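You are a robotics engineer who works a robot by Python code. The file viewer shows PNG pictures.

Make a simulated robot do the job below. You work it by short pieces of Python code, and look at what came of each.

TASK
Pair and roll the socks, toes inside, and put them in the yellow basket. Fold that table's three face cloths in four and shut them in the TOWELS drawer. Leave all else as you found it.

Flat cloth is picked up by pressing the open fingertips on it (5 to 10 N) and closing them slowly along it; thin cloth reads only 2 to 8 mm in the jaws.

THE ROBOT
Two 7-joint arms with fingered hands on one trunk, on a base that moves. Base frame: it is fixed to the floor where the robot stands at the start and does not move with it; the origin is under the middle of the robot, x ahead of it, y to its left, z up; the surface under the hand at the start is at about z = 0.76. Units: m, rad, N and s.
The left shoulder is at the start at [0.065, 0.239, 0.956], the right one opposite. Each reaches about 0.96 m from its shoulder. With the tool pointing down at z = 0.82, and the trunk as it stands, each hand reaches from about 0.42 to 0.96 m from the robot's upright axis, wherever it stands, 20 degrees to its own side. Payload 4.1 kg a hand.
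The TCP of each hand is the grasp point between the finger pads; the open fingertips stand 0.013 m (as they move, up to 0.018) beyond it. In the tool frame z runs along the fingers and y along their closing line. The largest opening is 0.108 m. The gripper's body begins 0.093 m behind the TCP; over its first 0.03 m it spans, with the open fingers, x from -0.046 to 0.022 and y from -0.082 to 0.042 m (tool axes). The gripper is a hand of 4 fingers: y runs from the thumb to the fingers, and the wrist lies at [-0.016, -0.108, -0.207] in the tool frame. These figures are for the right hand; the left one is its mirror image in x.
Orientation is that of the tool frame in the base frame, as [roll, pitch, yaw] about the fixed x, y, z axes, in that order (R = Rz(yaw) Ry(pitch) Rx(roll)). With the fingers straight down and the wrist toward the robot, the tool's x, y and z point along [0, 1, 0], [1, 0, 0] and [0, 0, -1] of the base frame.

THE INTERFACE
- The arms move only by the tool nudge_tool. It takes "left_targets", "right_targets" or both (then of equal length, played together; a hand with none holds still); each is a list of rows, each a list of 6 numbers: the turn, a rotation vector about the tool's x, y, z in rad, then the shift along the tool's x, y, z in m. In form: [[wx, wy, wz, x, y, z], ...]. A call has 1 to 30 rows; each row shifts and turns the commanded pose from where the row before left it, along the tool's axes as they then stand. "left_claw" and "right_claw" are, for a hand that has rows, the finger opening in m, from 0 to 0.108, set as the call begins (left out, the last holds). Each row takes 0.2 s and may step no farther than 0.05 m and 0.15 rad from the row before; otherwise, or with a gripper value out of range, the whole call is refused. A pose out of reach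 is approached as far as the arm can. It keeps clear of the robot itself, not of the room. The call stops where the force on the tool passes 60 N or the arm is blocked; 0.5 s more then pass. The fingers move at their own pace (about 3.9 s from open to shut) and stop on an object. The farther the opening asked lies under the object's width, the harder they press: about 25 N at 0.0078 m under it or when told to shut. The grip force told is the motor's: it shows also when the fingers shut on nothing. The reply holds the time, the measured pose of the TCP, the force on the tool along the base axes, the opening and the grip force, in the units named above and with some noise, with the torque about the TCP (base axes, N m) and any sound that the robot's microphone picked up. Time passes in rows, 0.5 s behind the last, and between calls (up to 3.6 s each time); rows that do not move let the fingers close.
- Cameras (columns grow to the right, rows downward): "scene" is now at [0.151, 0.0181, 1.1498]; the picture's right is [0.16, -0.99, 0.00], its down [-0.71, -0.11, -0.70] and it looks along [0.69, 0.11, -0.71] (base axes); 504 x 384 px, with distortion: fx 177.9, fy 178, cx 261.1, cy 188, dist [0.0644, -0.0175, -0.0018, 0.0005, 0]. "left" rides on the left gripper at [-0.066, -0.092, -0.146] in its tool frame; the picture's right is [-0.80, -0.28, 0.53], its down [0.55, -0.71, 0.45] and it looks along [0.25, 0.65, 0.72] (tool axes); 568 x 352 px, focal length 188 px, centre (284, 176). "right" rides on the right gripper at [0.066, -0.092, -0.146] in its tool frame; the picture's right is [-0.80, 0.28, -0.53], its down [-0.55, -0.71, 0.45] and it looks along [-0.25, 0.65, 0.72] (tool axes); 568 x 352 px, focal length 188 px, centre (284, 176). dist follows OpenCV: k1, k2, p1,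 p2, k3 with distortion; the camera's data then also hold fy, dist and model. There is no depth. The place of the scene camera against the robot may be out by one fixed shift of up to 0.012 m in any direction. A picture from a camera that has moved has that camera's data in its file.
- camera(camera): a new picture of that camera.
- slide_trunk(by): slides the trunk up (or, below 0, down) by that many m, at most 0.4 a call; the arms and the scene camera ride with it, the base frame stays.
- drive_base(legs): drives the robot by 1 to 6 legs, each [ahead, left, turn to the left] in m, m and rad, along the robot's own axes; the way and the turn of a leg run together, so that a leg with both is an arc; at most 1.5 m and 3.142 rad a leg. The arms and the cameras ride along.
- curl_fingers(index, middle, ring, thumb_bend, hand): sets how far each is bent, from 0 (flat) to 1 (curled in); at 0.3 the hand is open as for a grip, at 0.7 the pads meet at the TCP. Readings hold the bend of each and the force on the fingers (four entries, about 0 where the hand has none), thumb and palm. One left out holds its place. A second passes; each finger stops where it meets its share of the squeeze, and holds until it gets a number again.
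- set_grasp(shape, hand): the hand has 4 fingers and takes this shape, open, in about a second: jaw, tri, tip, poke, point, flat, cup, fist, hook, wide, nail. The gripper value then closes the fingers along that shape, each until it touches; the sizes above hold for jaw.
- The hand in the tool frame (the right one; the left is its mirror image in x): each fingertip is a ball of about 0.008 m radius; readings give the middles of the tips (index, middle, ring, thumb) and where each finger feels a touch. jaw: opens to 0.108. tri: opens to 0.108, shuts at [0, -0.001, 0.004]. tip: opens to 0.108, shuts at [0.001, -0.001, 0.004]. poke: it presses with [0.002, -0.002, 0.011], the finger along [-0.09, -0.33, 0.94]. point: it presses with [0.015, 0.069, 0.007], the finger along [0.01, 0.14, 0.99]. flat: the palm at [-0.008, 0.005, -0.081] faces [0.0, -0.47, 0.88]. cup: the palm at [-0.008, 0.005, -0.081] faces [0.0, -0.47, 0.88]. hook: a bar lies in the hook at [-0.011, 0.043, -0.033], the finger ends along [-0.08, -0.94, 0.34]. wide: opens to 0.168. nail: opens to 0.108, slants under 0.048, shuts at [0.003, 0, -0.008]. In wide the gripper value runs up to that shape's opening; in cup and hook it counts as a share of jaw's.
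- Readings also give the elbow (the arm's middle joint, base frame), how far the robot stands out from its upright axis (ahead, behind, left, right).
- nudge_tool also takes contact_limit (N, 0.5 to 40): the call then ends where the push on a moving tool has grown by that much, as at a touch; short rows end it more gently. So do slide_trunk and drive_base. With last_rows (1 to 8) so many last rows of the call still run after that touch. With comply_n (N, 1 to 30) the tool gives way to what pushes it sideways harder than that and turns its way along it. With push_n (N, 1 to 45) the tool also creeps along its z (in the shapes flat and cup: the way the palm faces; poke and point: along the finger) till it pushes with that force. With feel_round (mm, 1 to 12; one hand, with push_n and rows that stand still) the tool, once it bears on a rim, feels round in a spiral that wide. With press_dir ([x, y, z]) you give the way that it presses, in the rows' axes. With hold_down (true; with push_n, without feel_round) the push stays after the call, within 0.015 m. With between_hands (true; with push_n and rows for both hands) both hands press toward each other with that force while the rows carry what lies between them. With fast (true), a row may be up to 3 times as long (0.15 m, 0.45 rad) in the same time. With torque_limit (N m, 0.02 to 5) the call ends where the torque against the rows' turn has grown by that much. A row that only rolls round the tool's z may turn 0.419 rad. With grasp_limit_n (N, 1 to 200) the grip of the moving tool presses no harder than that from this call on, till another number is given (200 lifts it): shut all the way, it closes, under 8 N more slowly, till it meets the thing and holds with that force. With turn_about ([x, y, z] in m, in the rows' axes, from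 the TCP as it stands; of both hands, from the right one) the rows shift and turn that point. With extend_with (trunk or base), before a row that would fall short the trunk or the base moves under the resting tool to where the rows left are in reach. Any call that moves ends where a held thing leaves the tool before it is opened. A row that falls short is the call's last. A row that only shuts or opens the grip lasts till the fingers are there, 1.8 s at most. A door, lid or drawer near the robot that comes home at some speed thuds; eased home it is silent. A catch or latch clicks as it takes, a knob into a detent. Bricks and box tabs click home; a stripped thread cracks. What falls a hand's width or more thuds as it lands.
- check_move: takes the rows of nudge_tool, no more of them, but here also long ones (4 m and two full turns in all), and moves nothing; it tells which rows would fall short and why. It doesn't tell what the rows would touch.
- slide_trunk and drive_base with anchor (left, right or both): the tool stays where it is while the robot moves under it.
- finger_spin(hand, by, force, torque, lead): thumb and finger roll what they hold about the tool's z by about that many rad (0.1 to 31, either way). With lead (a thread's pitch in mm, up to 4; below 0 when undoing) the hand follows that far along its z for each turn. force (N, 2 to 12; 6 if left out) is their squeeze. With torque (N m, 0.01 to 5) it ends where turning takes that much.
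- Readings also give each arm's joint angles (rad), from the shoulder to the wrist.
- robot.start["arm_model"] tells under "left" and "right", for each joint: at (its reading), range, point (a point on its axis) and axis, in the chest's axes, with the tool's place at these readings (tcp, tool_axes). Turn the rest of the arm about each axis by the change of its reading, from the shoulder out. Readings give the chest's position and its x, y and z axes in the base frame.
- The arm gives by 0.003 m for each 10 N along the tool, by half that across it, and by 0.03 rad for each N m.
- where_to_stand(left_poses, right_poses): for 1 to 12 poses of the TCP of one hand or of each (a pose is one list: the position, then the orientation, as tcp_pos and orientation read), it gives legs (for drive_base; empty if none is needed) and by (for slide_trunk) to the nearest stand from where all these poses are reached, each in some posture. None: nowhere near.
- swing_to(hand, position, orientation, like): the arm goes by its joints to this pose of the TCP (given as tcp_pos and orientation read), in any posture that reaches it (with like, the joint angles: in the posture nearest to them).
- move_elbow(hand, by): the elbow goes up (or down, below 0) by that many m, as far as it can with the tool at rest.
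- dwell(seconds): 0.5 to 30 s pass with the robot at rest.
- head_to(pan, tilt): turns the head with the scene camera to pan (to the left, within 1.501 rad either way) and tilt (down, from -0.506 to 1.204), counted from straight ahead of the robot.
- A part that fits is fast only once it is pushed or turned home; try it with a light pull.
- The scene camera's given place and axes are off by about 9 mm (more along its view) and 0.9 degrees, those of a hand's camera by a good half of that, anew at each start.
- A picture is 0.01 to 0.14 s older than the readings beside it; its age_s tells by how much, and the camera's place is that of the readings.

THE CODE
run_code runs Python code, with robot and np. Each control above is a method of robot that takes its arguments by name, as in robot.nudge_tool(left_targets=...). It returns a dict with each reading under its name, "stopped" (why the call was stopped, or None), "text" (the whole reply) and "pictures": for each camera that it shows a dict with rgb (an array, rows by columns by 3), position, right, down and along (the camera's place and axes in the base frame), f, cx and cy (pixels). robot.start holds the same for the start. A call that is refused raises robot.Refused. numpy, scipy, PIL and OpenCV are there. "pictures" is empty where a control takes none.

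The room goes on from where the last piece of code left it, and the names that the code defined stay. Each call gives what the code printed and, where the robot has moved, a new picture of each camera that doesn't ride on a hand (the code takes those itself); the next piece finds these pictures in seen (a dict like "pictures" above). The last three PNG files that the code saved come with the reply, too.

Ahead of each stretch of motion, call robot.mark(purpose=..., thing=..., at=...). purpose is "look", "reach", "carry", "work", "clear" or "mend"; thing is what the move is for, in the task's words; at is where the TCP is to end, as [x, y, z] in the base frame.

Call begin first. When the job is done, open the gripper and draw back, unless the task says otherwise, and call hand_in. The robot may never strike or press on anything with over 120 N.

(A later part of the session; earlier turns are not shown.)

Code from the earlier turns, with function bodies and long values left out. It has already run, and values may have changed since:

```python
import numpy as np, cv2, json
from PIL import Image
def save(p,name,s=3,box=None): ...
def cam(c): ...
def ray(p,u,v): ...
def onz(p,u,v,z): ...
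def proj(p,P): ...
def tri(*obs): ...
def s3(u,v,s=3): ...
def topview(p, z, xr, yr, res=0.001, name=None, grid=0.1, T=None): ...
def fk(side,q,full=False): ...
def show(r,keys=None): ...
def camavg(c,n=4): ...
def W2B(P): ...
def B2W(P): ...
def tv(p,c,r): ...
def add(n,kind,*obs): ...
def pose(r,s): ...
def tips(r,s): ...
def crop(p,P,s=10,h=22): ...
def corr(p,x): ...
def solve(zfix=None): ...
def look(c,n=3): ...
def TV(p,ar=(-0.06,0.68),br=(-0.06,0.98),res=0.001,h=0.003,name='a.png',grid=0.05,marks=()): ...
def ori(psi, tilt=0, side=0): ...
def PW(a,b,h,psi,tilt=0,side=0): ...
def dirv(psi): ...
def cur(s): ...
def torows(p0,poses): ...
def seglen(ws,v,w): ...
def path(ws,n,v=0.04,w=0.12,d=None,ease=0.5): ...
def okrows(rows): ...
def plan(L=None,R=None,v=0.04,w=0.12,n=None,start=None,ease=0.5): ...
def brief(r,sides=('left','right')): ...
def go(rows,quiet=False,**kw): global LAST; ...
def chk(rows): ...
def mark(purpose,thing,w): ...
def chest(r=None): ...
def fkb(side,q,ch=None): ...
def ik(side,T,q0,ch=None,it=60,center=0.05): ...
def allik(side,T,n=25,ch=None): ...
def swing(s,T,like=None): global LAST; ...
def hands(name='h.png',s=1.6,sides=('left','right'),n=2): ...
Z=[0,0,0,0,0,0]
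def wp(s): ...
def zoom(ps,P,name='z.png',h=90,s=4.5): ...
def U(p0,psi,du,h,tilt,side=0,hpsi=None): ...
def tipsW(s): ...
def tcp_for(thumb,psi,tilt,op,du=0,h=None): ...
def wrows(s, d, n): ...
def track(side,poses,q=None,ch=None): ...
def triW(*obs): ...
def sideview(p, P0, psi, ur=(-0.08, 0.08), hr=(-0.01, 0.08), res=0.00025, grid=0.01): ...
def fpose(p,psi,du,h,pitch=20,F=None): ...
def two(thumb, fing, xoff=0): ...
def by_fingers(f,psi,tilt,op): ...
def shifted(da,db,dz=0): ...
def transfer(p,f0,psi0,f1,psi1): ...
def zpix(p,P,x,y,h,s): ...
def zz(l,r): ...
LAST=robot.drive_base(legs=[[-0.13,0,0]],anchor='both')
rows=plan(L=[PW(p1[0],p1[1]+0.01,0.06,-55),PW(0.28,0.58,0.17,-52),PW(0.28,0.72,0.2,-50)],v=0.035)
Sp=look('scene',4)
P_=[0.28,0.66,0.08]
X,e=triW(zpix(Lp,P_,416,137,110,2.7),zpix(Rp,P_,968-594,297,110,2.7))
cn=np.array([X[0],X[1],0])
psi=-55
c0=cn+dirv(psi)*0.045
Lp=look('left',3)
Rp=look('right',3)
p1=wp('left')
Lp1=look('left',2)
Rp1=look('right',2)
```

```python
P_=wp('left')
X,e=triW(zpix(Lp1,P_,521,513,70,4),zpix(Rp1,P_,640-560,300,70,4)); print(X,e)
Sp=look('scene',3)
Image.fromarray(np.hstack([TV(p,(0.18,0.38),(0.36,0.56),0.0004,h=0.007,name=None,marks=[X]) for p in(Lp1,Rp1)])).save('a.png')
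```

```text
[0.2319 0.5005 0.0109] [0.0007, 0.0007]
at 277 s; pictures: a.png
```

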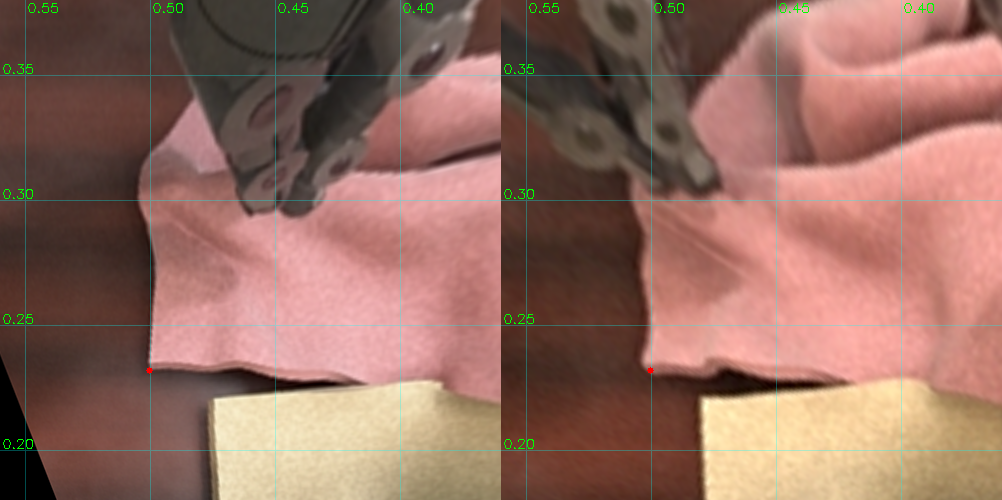

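```python
psi=-88; c0=np.array([0.257,0.480,0])
mark('mend','pink face cloth',c0+[0,0,0.015])
go(plan(L=[PW(c0[0]+0.005,c0[1],0.052,-72,1),PW(c0[0],c0[1],0.045,psi,2),PW(c0[0],c0[1],0.02,psi,2)],n=10),left_claw=0.05,quiet=True)
go(dict(left_targets=[Z]*5),push_n=7); print(tipsW('left').round(4))
Lp1=look('left',3);Rp1=look('right',3)
go(dict(left_targets=[[0,0,0,0,0.0024,0]]*9+[Z]*3),push_n=7,left_claw=0); print(tipsW('left').round(4))
Lp=look('left',3);Rp=look('right',3)
zoom([Lp1,Rp1],c0,'z1.png',h=60,s=6);zoom([Lp,Rp],c0,h=60,s=6)
```

```text
t 280.9 stopped: None
  left W [0.2573 0.4798 0.0174] psi -88.0 tilt 1.6 side 0.5 F [1.7, -0.8, 6.0] open 0.0499 grip 0.1 ff [0.0, 0.1, 0.0, 0.0, 0.1, 0.0] q [1.06, 0.28, -0.99, 1.42, 1.26, -1.13, -0.41]
  extra {'left_mean force': [1.29, -0.71, 4.15], 'right_mean force': [-1.04, -2.65, 0.15], "left joints allow a turn about the tool's z of": [0.873, -2.269], 'stops so far': 1}
[[0.2491 0.4474 0.0116]
 [0.2691 0.4484 0.0128]
 [0.2869 0.4482 0.0172]
 [0.2591 0.5138 0.0151]]
t 283.9 stopped: None
  left W [0.2578 0.4581 0.0167] psi -88.0 tilt 1.8 side 0.4 F [-0.1, -0.8, 7.3] open 0.0 grip 25.4 ff [0.1, 0.1, 0.0, 0.0, 0.0, 0.1] q [1.08, 0.23, -1.0, 1.36, 1.25, -1.12, -0.4]
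  extra {'left_mean force': [0.29, -1.77, 8.1], 'right_mean force': [-1.02, -2.65, -0.07], "left joints allow a turn about the tool's z of": [0.698, -2.269], 'stops so far': 1}
[[0.25   0.4528 0.0128]
 [0.2682 0.4534 0.0113]
 [0.2856 0.4581 0.0159]
 [0.2575 0.4709 0.0137]]
at 284 s; pictures: scene, z1.png, z.png
```

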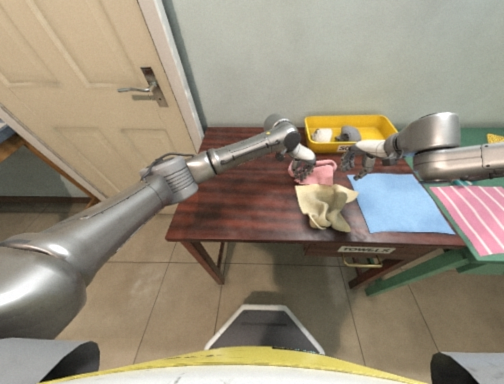

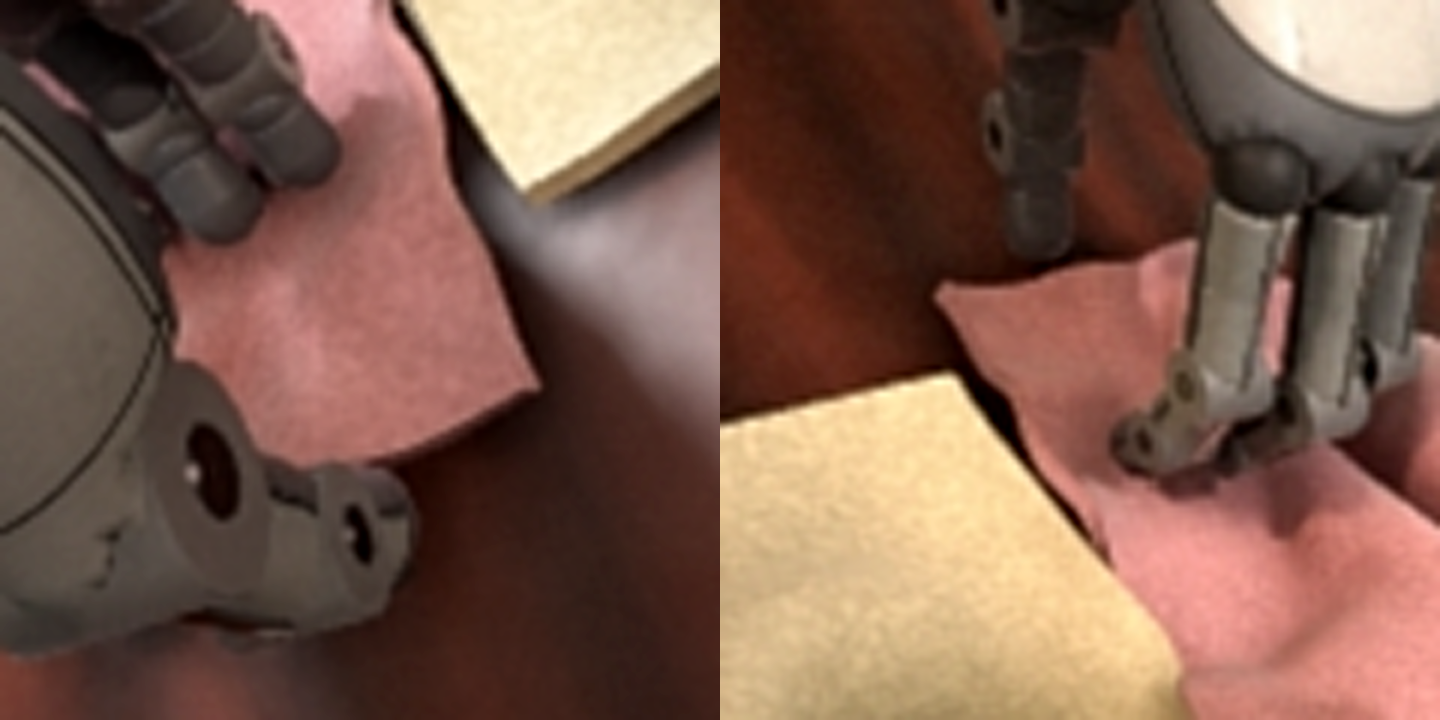

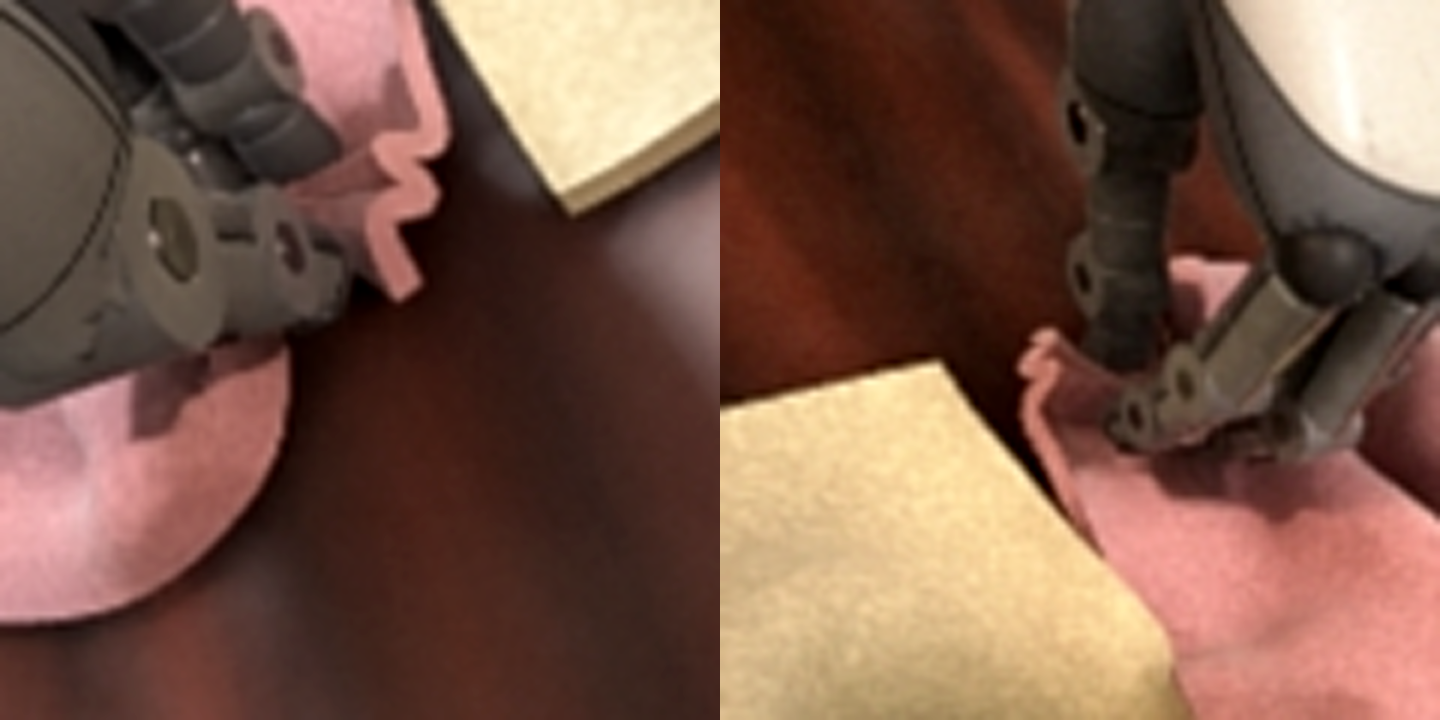

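```python
p1=wp('left')
go(plan(L=[PW(p1[0],p1[1]+0.008,0.055,-88,0)],v=0.01)); print(LAST['left_fingertips'])
Lp1=look('left',2);Rp1=look('right',2)
zoom([Lp1,Rp1],wp('left'),'z1.png',h=70,s=4)
```

```text
t 285.2 stopped: None
  left W [0.2576 0.4673 0.0518] psi -88.2 tilt 0.1 side -0.1 F [-0.5, -0.2, -0.5] open 0.0 grip 24.9 ff [0.0, 0.1, 0.0, 0.0, 0.0, 0.0] q [1.1, 0.28, -0.95, 1.43, 1.29, -1.16, -0.38]
  extra {"left joints allow a turn about the tool's z of": [0.873, -2.269], 'stops so far': 1}
[[-0.01, 0.0055, 0.0048], [0.0088, 0.0063, 0.0045], [0.0278, 0.001, 0.001], [0.0005, -0.0114, 0.004]]
at 285 s; pictures: scene, z1.png
```

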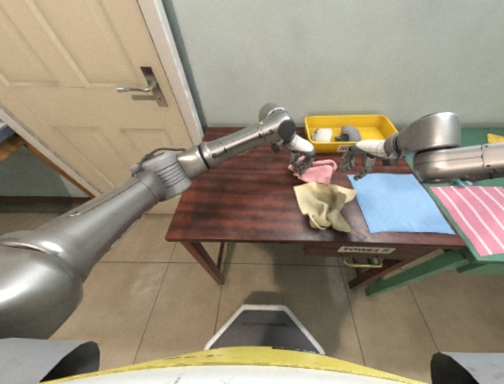

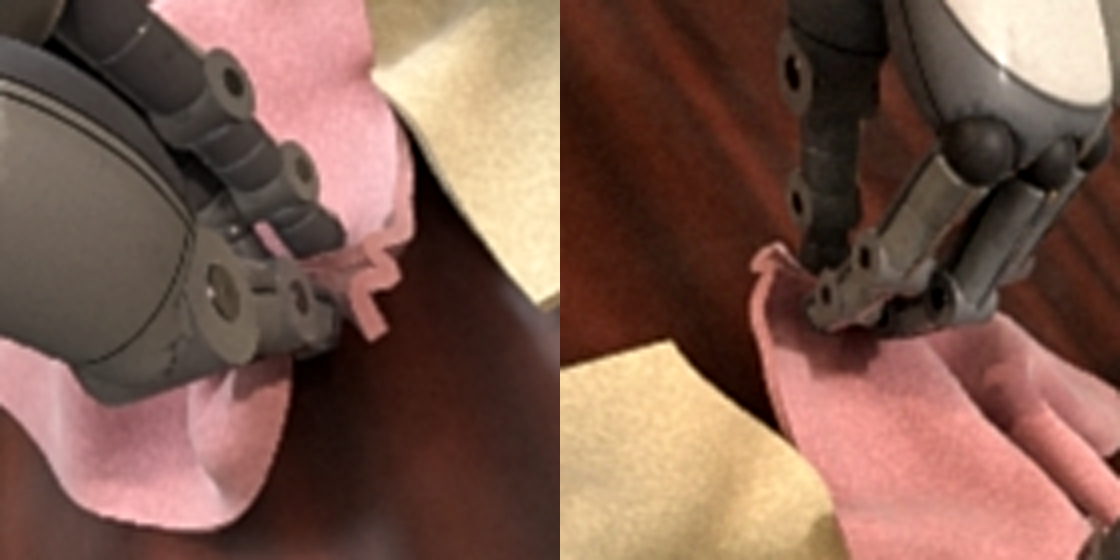

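```python
mark('work','pink face cloth',(0.28,0.72,0.3))
rows=plan(L=[PW(0.262,0.50,0.14,-86),PW(0.275,0.60,0.25,-80),PW(0.28,0.70,0.29,-75)],v=0.035)
chk(rows);go(rows); print(LAST['left_fingertips'])
Rp=look('right',3);Lp=look('left',3);Sp=look('scene',4)
zoom([Lp,Rp,Sp],[0.28,0.68,0.15],h=120,s=2.5)
save(Rp,'z1.png',2)
```

```text
11 rows: every row is in reach
left fingertips at the last pose, as now bent (base frame): [[0.984, 0.76, 1.066], [1.003, 0.76, 1.065], [1.021, 0.767, 1.069], [0.992, 0.776, 1.066]]
t 288.1 stopped: None
  left W [0.2793 0.6995 0.2911] psi -75.1 tilt 0.2 side -0.2 F [0.0, 0.2, -0.9] open 0.0 grip 25.6 ff [0.0, 0.0, 0.1, 0.0, 0.1, 0.0] q [1.2, 0.78, -0.6, 1.74, 1.61, -1.48, -0.19]
  extra {"left joints allow a turn about the tool's z of": [2.443, -3.665], 'stops so far': 1}
[[-0.0109, 0.0042, 0.0046], [0.0082, 0.0055, 0.006], [0.0278, 0.001, 0.001], [0.0005, -0.0114, 0.004]]
at 289 s; pictures: scene, z.png, z1.png
```

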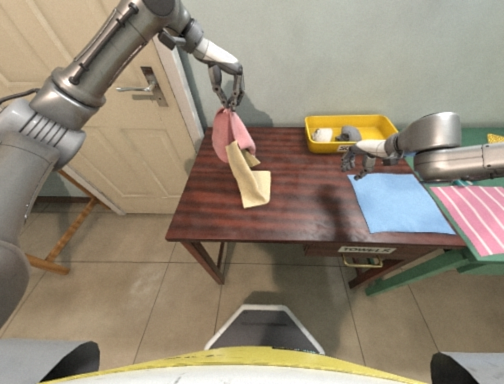

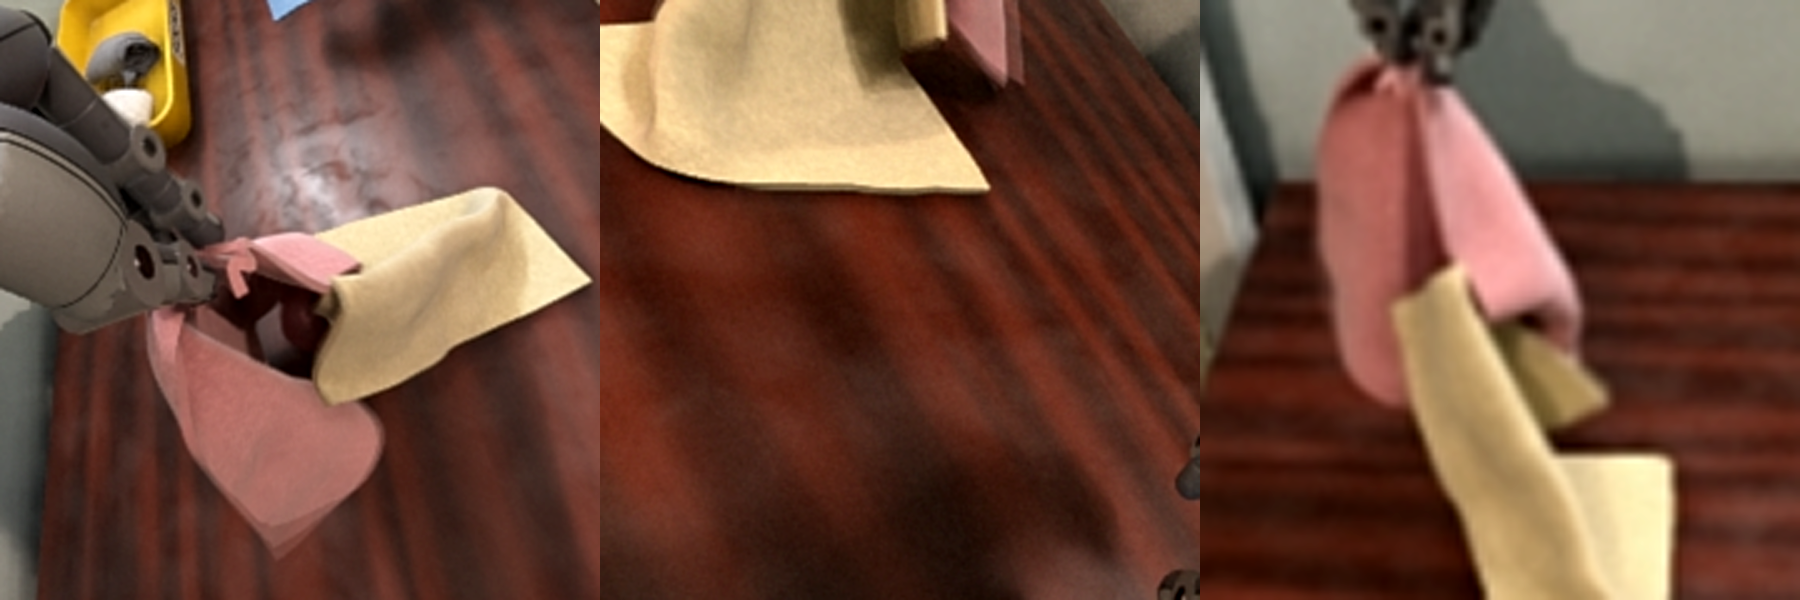

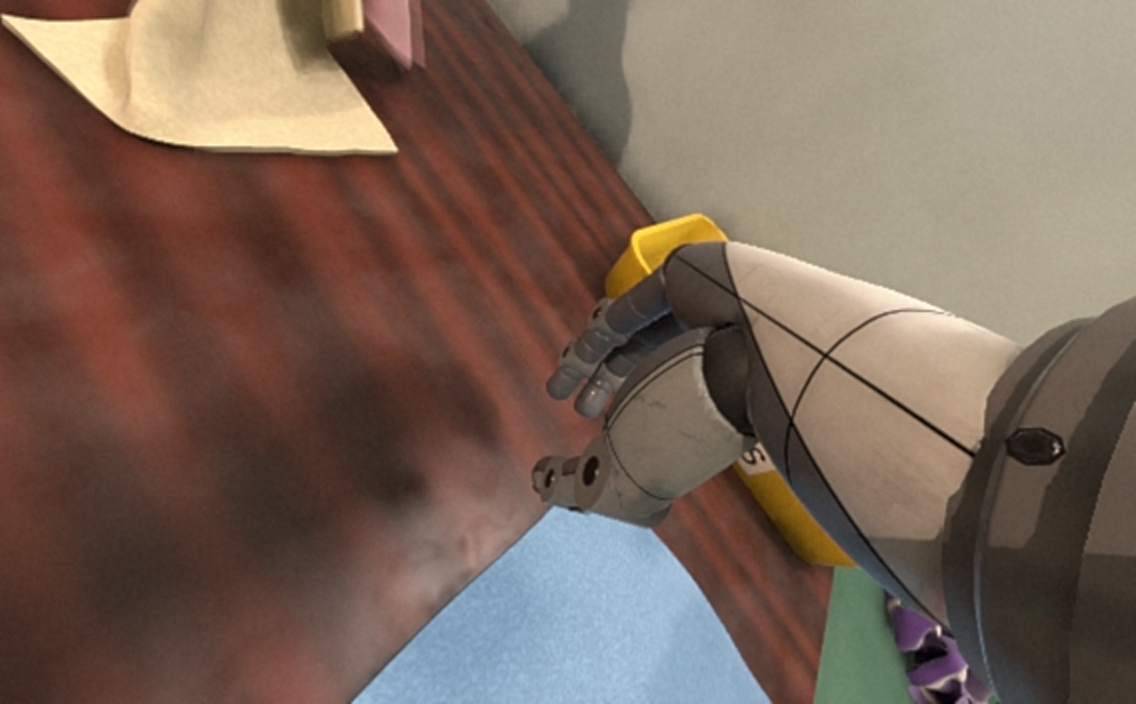

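```python
Rp=look('right',3);Lp=look('left',3);Sp=look('scene',6)
save(Lp,'z.png',5,(240,170,460,352)); save(Sp,'z1.png',9,(195,90,300,220))
TV(Sp,(0.05,0.5),(0.5,0.92),0.0005,h=0.004);
```

```text
at 292 s; pictures: z.png, z1.png, a.png
```

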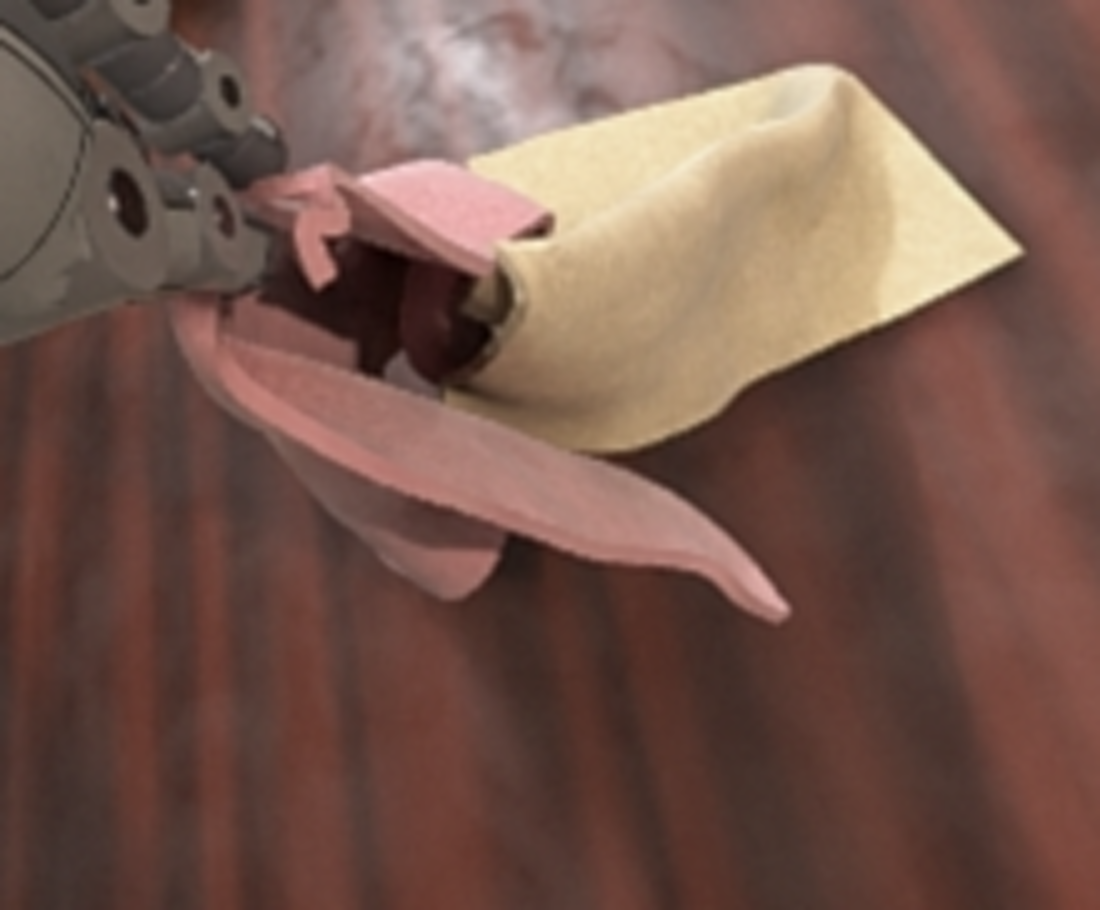

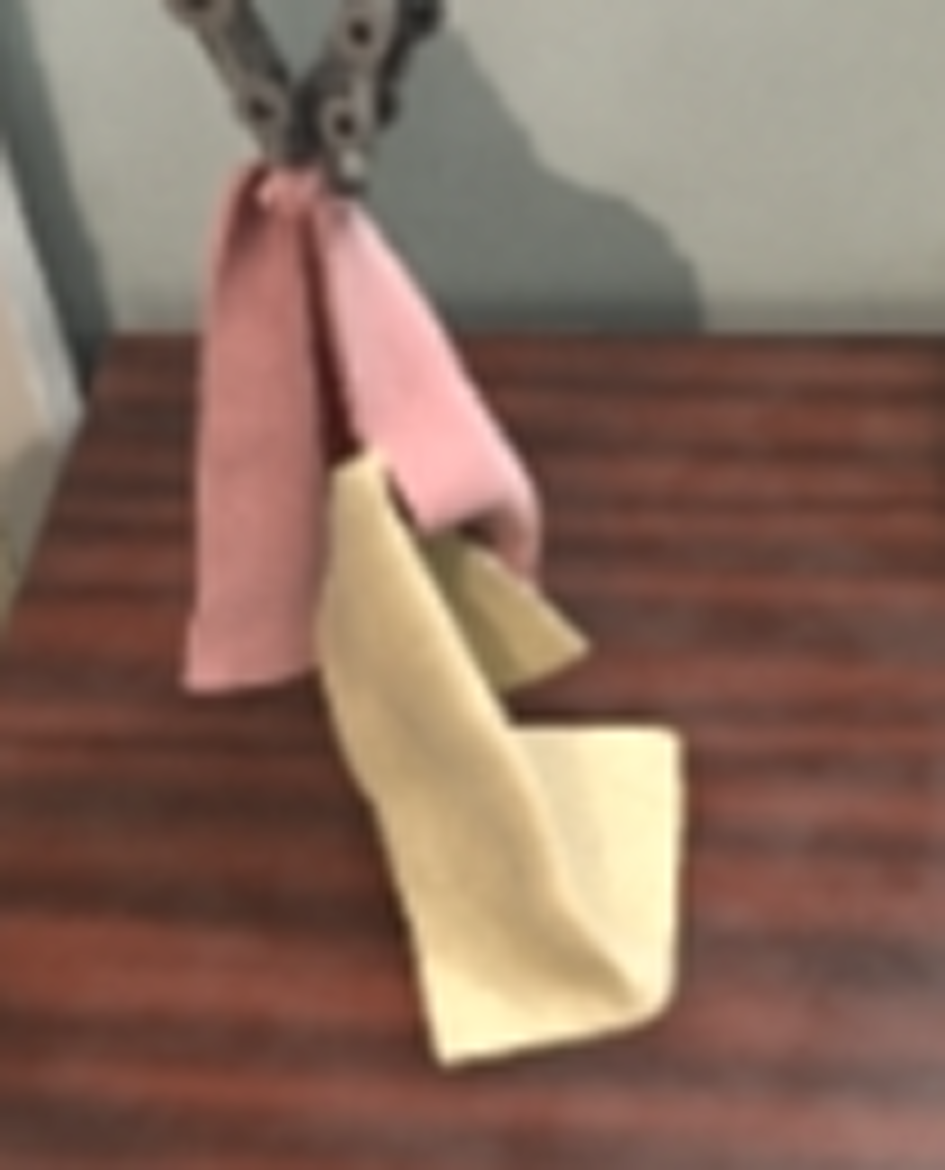

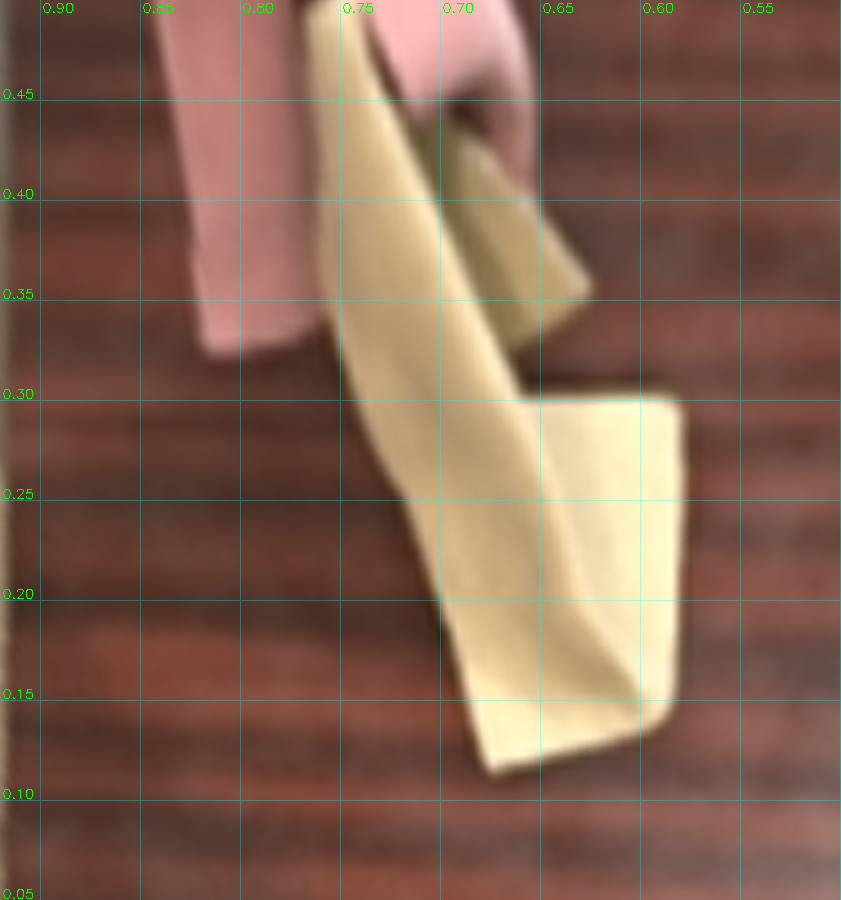

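```python
mark('mend','yellow face cloth',(0.25,0.607,0.015))
rows=plan(R=[PW(0.215,0.48,0.09,25),PW(0.245,0.598,0.05,20),PW(0.248,0.607,0.02,20)],v=0.03)
chk(rows);go(rows,right_claw=0.035,quiet=True)
go(dict(right_targets=[Z]*6),push_n=12,hold_down=True); print(tipsW('right').round(4))
mark('mend','pink face cloth',(0.29,0.76,0.36))
rows=plan(L=[PW(0.285,0.745,0.345,-75)],v=0.008,ease=0)
go(rows,contact_limit=7); print(LAST['left_fingertips'],LAST['right_wrist_force'])
Rp=look('right',2);Lp=look('left',2);Sp=look('scene',4)
save(Lp,'z.png',5,(240,170,460,352)); save(Sp,'z1.png',7,(180,60,320,220))
```

```text
12 rows: every row is in reach
right fingertips at the last pose, as now bent (base frame): [[0.967, 0.692, 0.795], [0.972, 0.674, 0.795], [0.975, 0.657, 0.799], [0.925, 0.674, 0.796]]
t 297.1 stopped: None
  right W [0.2484 0.6071 0.0158] psi 20.2 tilt -0.1 side -0.3 F [-0.1, -0.8, 12.1] open 0.0328 grip 0.1 ff [0.0, 0.0, 0.0, 0.1, 0.1, 0.1] q [1.4, 0.64, -1.81, 1.89, 0.55, -0.97, 1.67]
  extra {'left_mean force': [-0.12, -0.38, -1.47], 'right_mean force': [-0.3, -0.82, 10.36], 'right_still pressing with': 12, "right joints allow a turn about the tool's z of": [1.92, -4.014], 'stops so far': 1}
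[[0.2684 0.6243 0.0125]
 [0.2759 0.606  0.0113]
 [0.2821 0.5911 0.016 ]
 [0.2248 0.5963 0.0118]]
t 300.4 stopped: None
  left W [0.2847 0.7452 0.3448] psi -74.7 tilt 0.0 side 0.1 F [-0.3, -0.1, -3.1] open 0.0 grip 24.7 ff [0.0, 0.0, 0.0, 0.0, 0.2, 0.0] q [1.26, 0.85, -0.54, 1.67, 1.7, -1.56, -0.25]
  extra {'right_still pressing with': 12, "left joints allow a turn about the tool's z of": [1.396, -3.84], 'stops so far': 1}
[[-0.0109, 0.0042, 0.0046], [0.0139, 0.0025, 0.0052], [0.0277, -0.0003, -0.0001], [-0.0006, -0.0109, 0.0038]] [-0.4, -0.5, 11.0]
at 301 s; pictures: scene, z.png, z1.png
```

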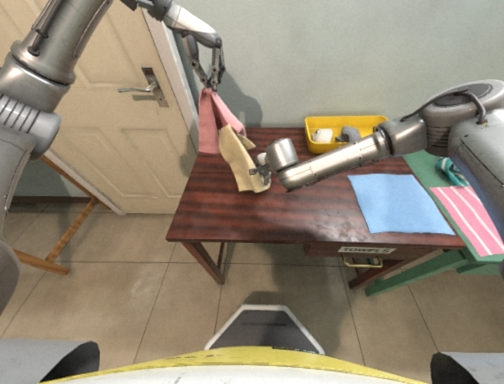

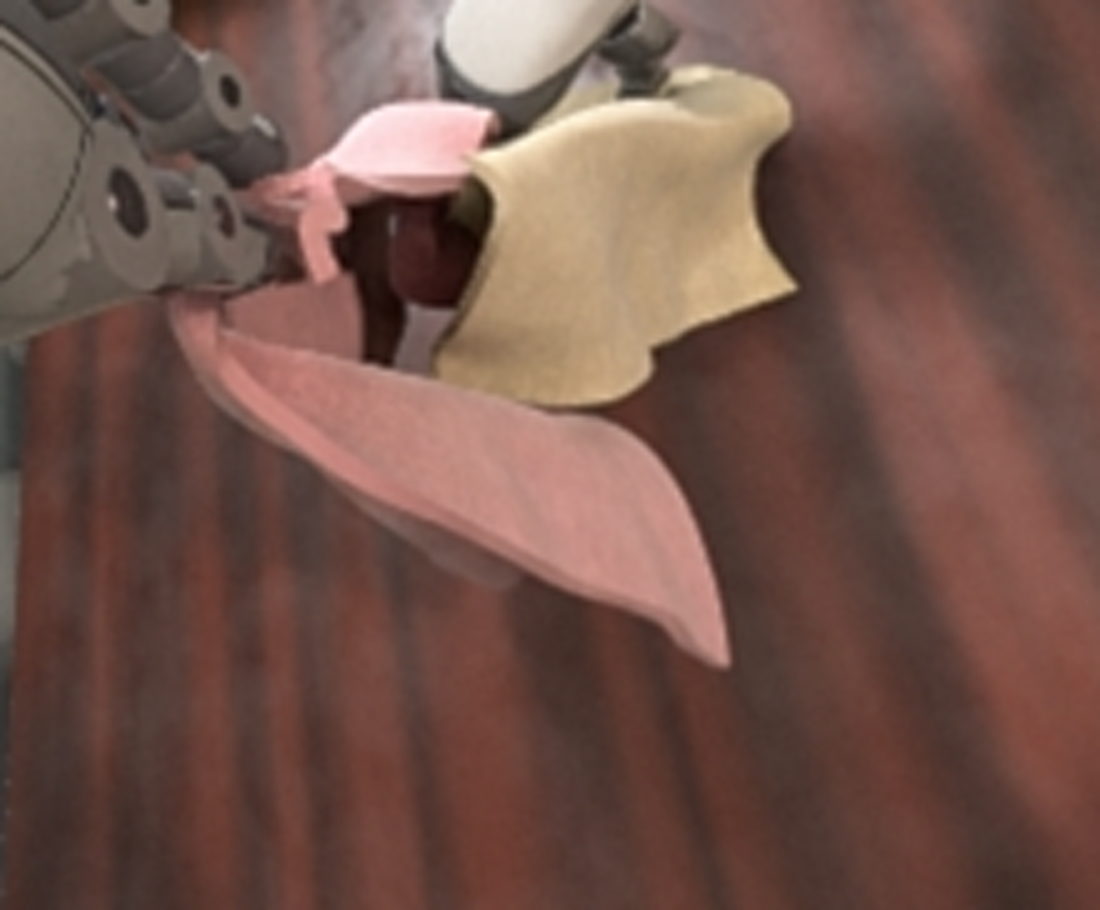

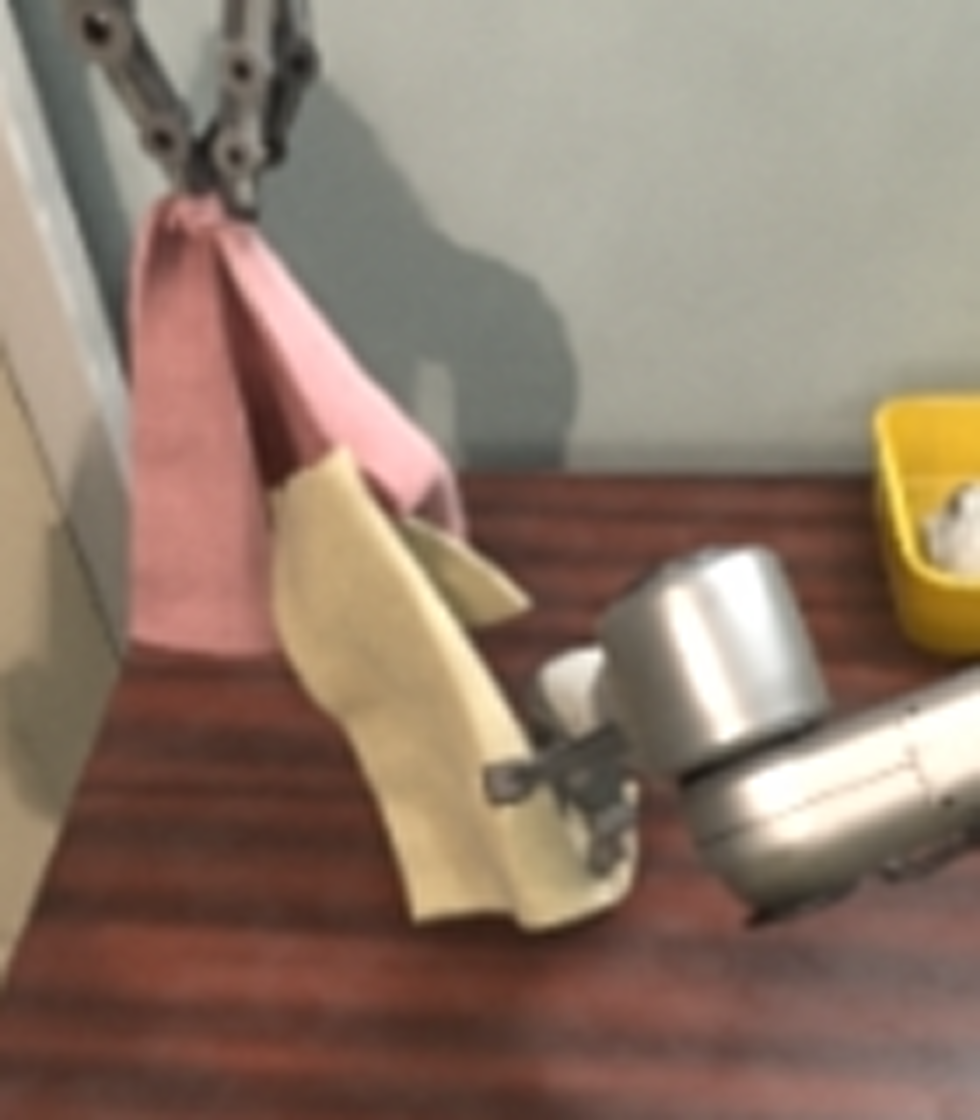

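```python
rows=plan(L=[PW(0.287,0.757,0.367,-75)],v=0.005,ease=0)
go(rows,contact_limit=8); print(LAST['left_fingertips'],LAST['right_wrist_force'])
Rp=look('right',1);Lp=look('left',1);Sp=look('scene',3)
save(Lp,'z.png',4,(240,150,480,352)); save(Sp,'z1.png',6,(180,50,320,220))
```

```text
t 303.1 stopped: None
  left W [0.2869 0.7569 0.3657] psi -74.8 tilt -0.0 side 0.1 F [-0.9, -2.3, -6.5] open 0.0 grip 25.0 ff [0.0, 0.1, 0.0, 0.0, 0.0, 0.1] q [1.29, 0.87, -0.52, 1.64, 1.73, -1.6, -0.26]
  extra {'right_still pressing with': 12, "left joints allow a turn about the tool's z of": [1.222, -3.84], 'stops so far': 1}
[[-0.0112, 0.0058, 0.0049], [0.0139, 0.0025, 0.0052], [0.0277, -0.0003, -0.0001], [-0.0009, -0.0087, 0.0041]] [0.4, 0.2, 12.4]
at 303 s; pictures: scene, z.png, z1.png
```

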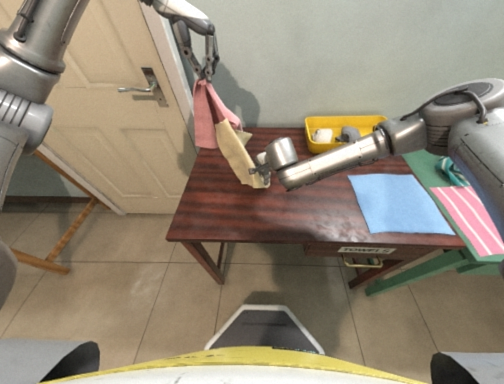

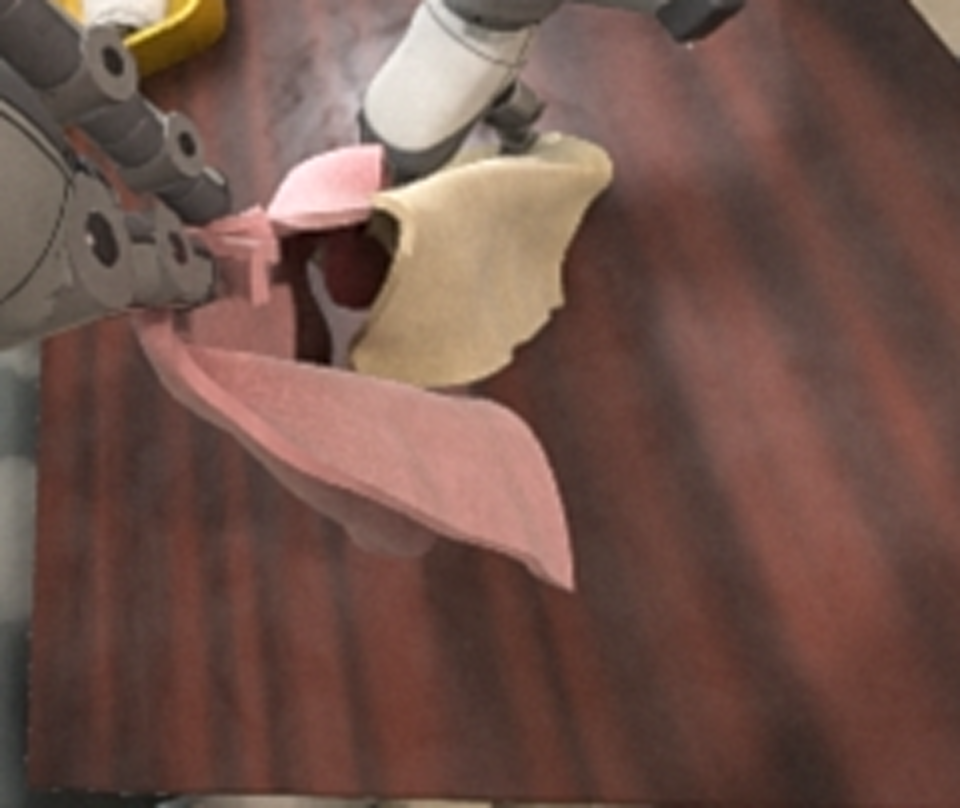

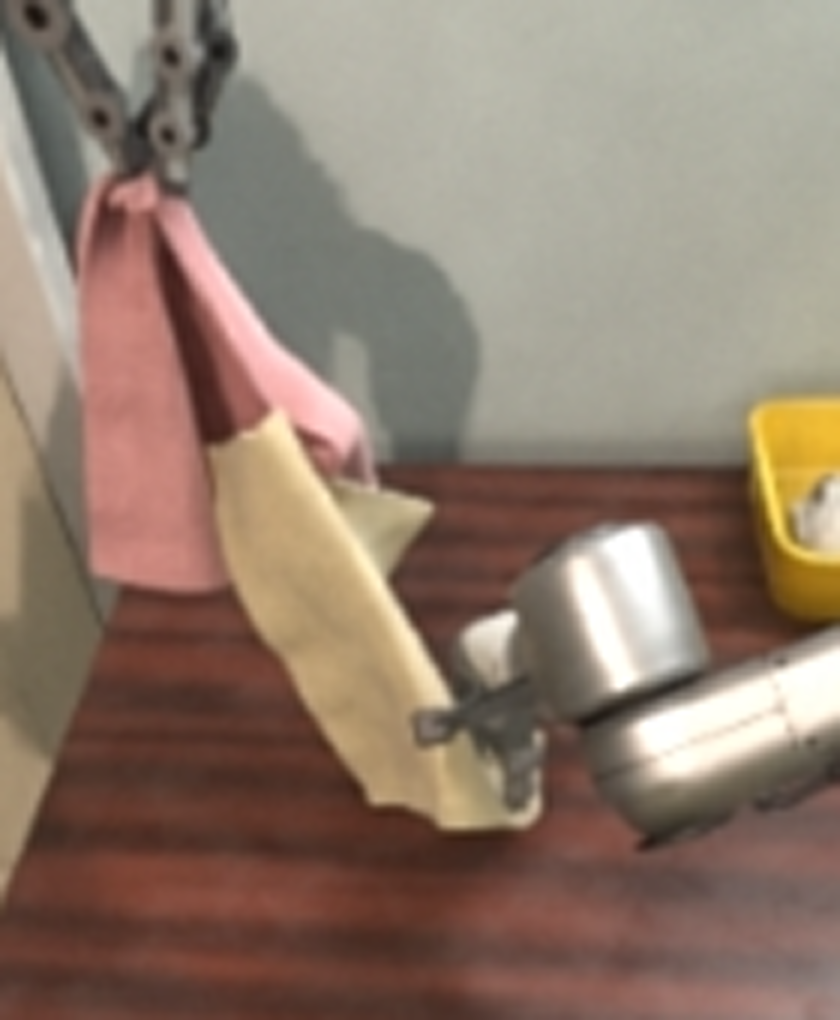

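```python
S=look('scene',3); Lp=look('left',3); Rp=look('right',3)
save(S,'s.png',2); save(Lp,'l.png',2); save(Rp,'r.png',2)
print(wp('left'),wp('right'))
print(LAST['text'])
```

```text
[0.28687453 0.75689271 0.3657    ] [0.24880926 0.60777713 0.0164    ]
time_s: 303.1
left_tcp_pos: [1.0106, 0.8209, 1.1447]
left_orientation: [-3.142, -0.002, 0.101]
left_wrist_force: [-0.9, -2.3, -6.5]
left_torque: [-0.13, 0.0, -0.18]
left_opening: 0.0
left_grasp_force: 25.0
left_shape: jaw
left_bend: [0.67, 0.71, 0.72, 0.7]
left_finger forces: [0.0, 0.1, 0.0, 0.0, 0.0, 0.1]
left_fingertips: [[-0.0112, 0.0058, 0.0049], [0.0139, 0.0025, 0.0052], [0.0277, -0.0003, -0.0001], [-0.0009, -0.0087, 0.0041]]
left_joint angles: [1.292, 0.866, -0.524, 1.635, 1.73, -1.595, -0.262]
left_elbow: [0.81, 1.138, 1.167]
right_tcp_pos: [0.9487, 0.68, 0.7954]
right_orientation: [3.142, 0.004, 1.759]
right_wrist_force: [0.4, 0.2, 12.4]
right_still pressing with: 12
right_torque: [-0.01, -0.02, -0.05]
right_opening: 0.0351
right_grasp_force: 0.1
right_shape: jaw
right_bend: [0.57, 0.56, 0.57, 0.57]
right_finger forces: [0.0, 0.0, 0.1, 0.0, 0.0, 0.0]
right_fingertips: [[0.0096, 0.0249, 0.0038], [-0.0087, 0.0264, 0.0047], [-0.0266, 0.0261, 0.0], [-0.0021, -0.0254, 0.0025]]
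right_joint angles: [1.407, 0.646, -1.812, 1.888, 0.548, -0.969, 1.67]
right_elbow: [0.722, 0.354, 1.139]
left joints allow a turn about the tool's z of: [1.222, -3.84]
trunk travel left (down, up): [-0.662, 0.278]
robot x, y, heading: [0.3309, 0.7701, -0.162]
stands out: [0.72, 0.29, 0.52, 0.42]
chest position: [0.3332, 0.7729, 1.1567]
chest axes: [[0.9871, -0.16, -0.0044], [0.16, 0.9871, -0.0006], [0.0044, -0.0001, 1.0]]
head pan, tilt: [0.002, 0.899]
stops so far: 1
at 305 s; pictures: s.png, l.png, r.png
```

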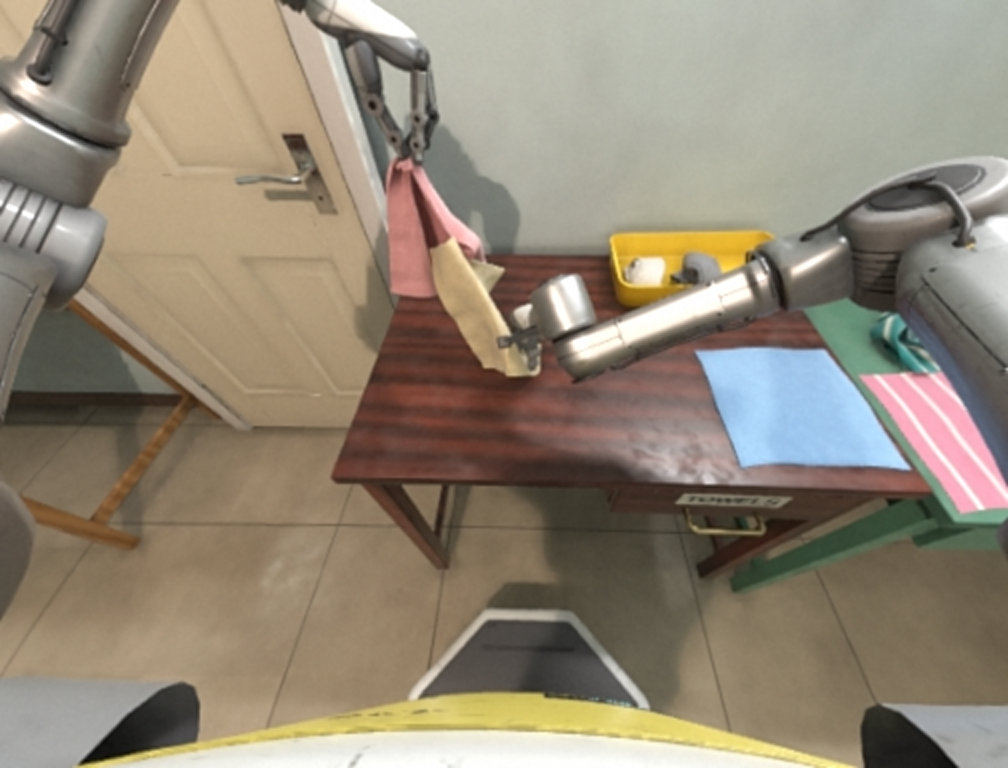

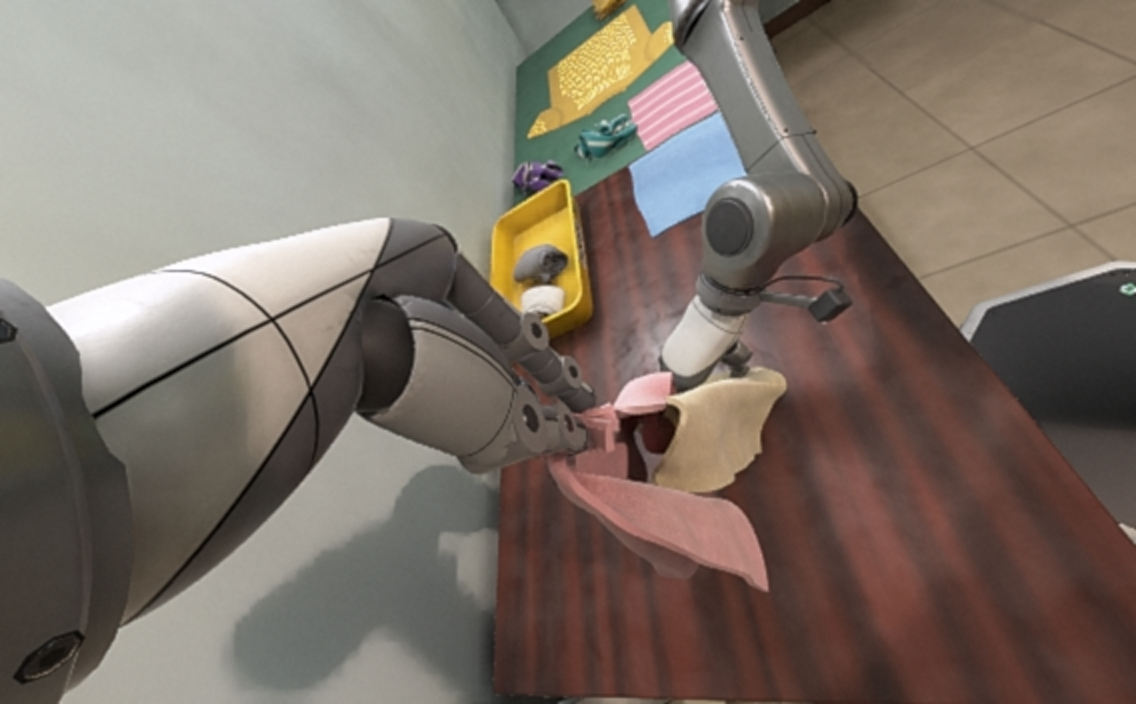

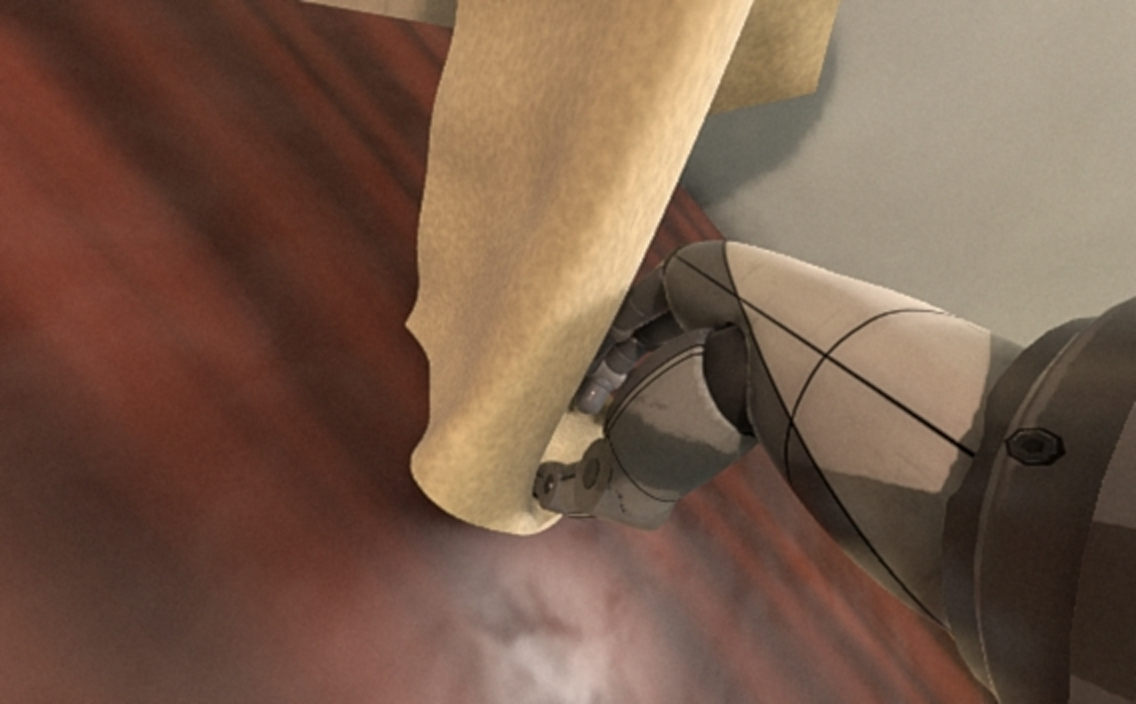

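```python
import time
S=look('scene',8); Lp=look('left',6)
save(S,'s.png',8,(180,65,290,200)); save(Lp,'l.png',7,(260,160,410,305))
```

```text
at 305 s; pictures: s.png, l.png
```

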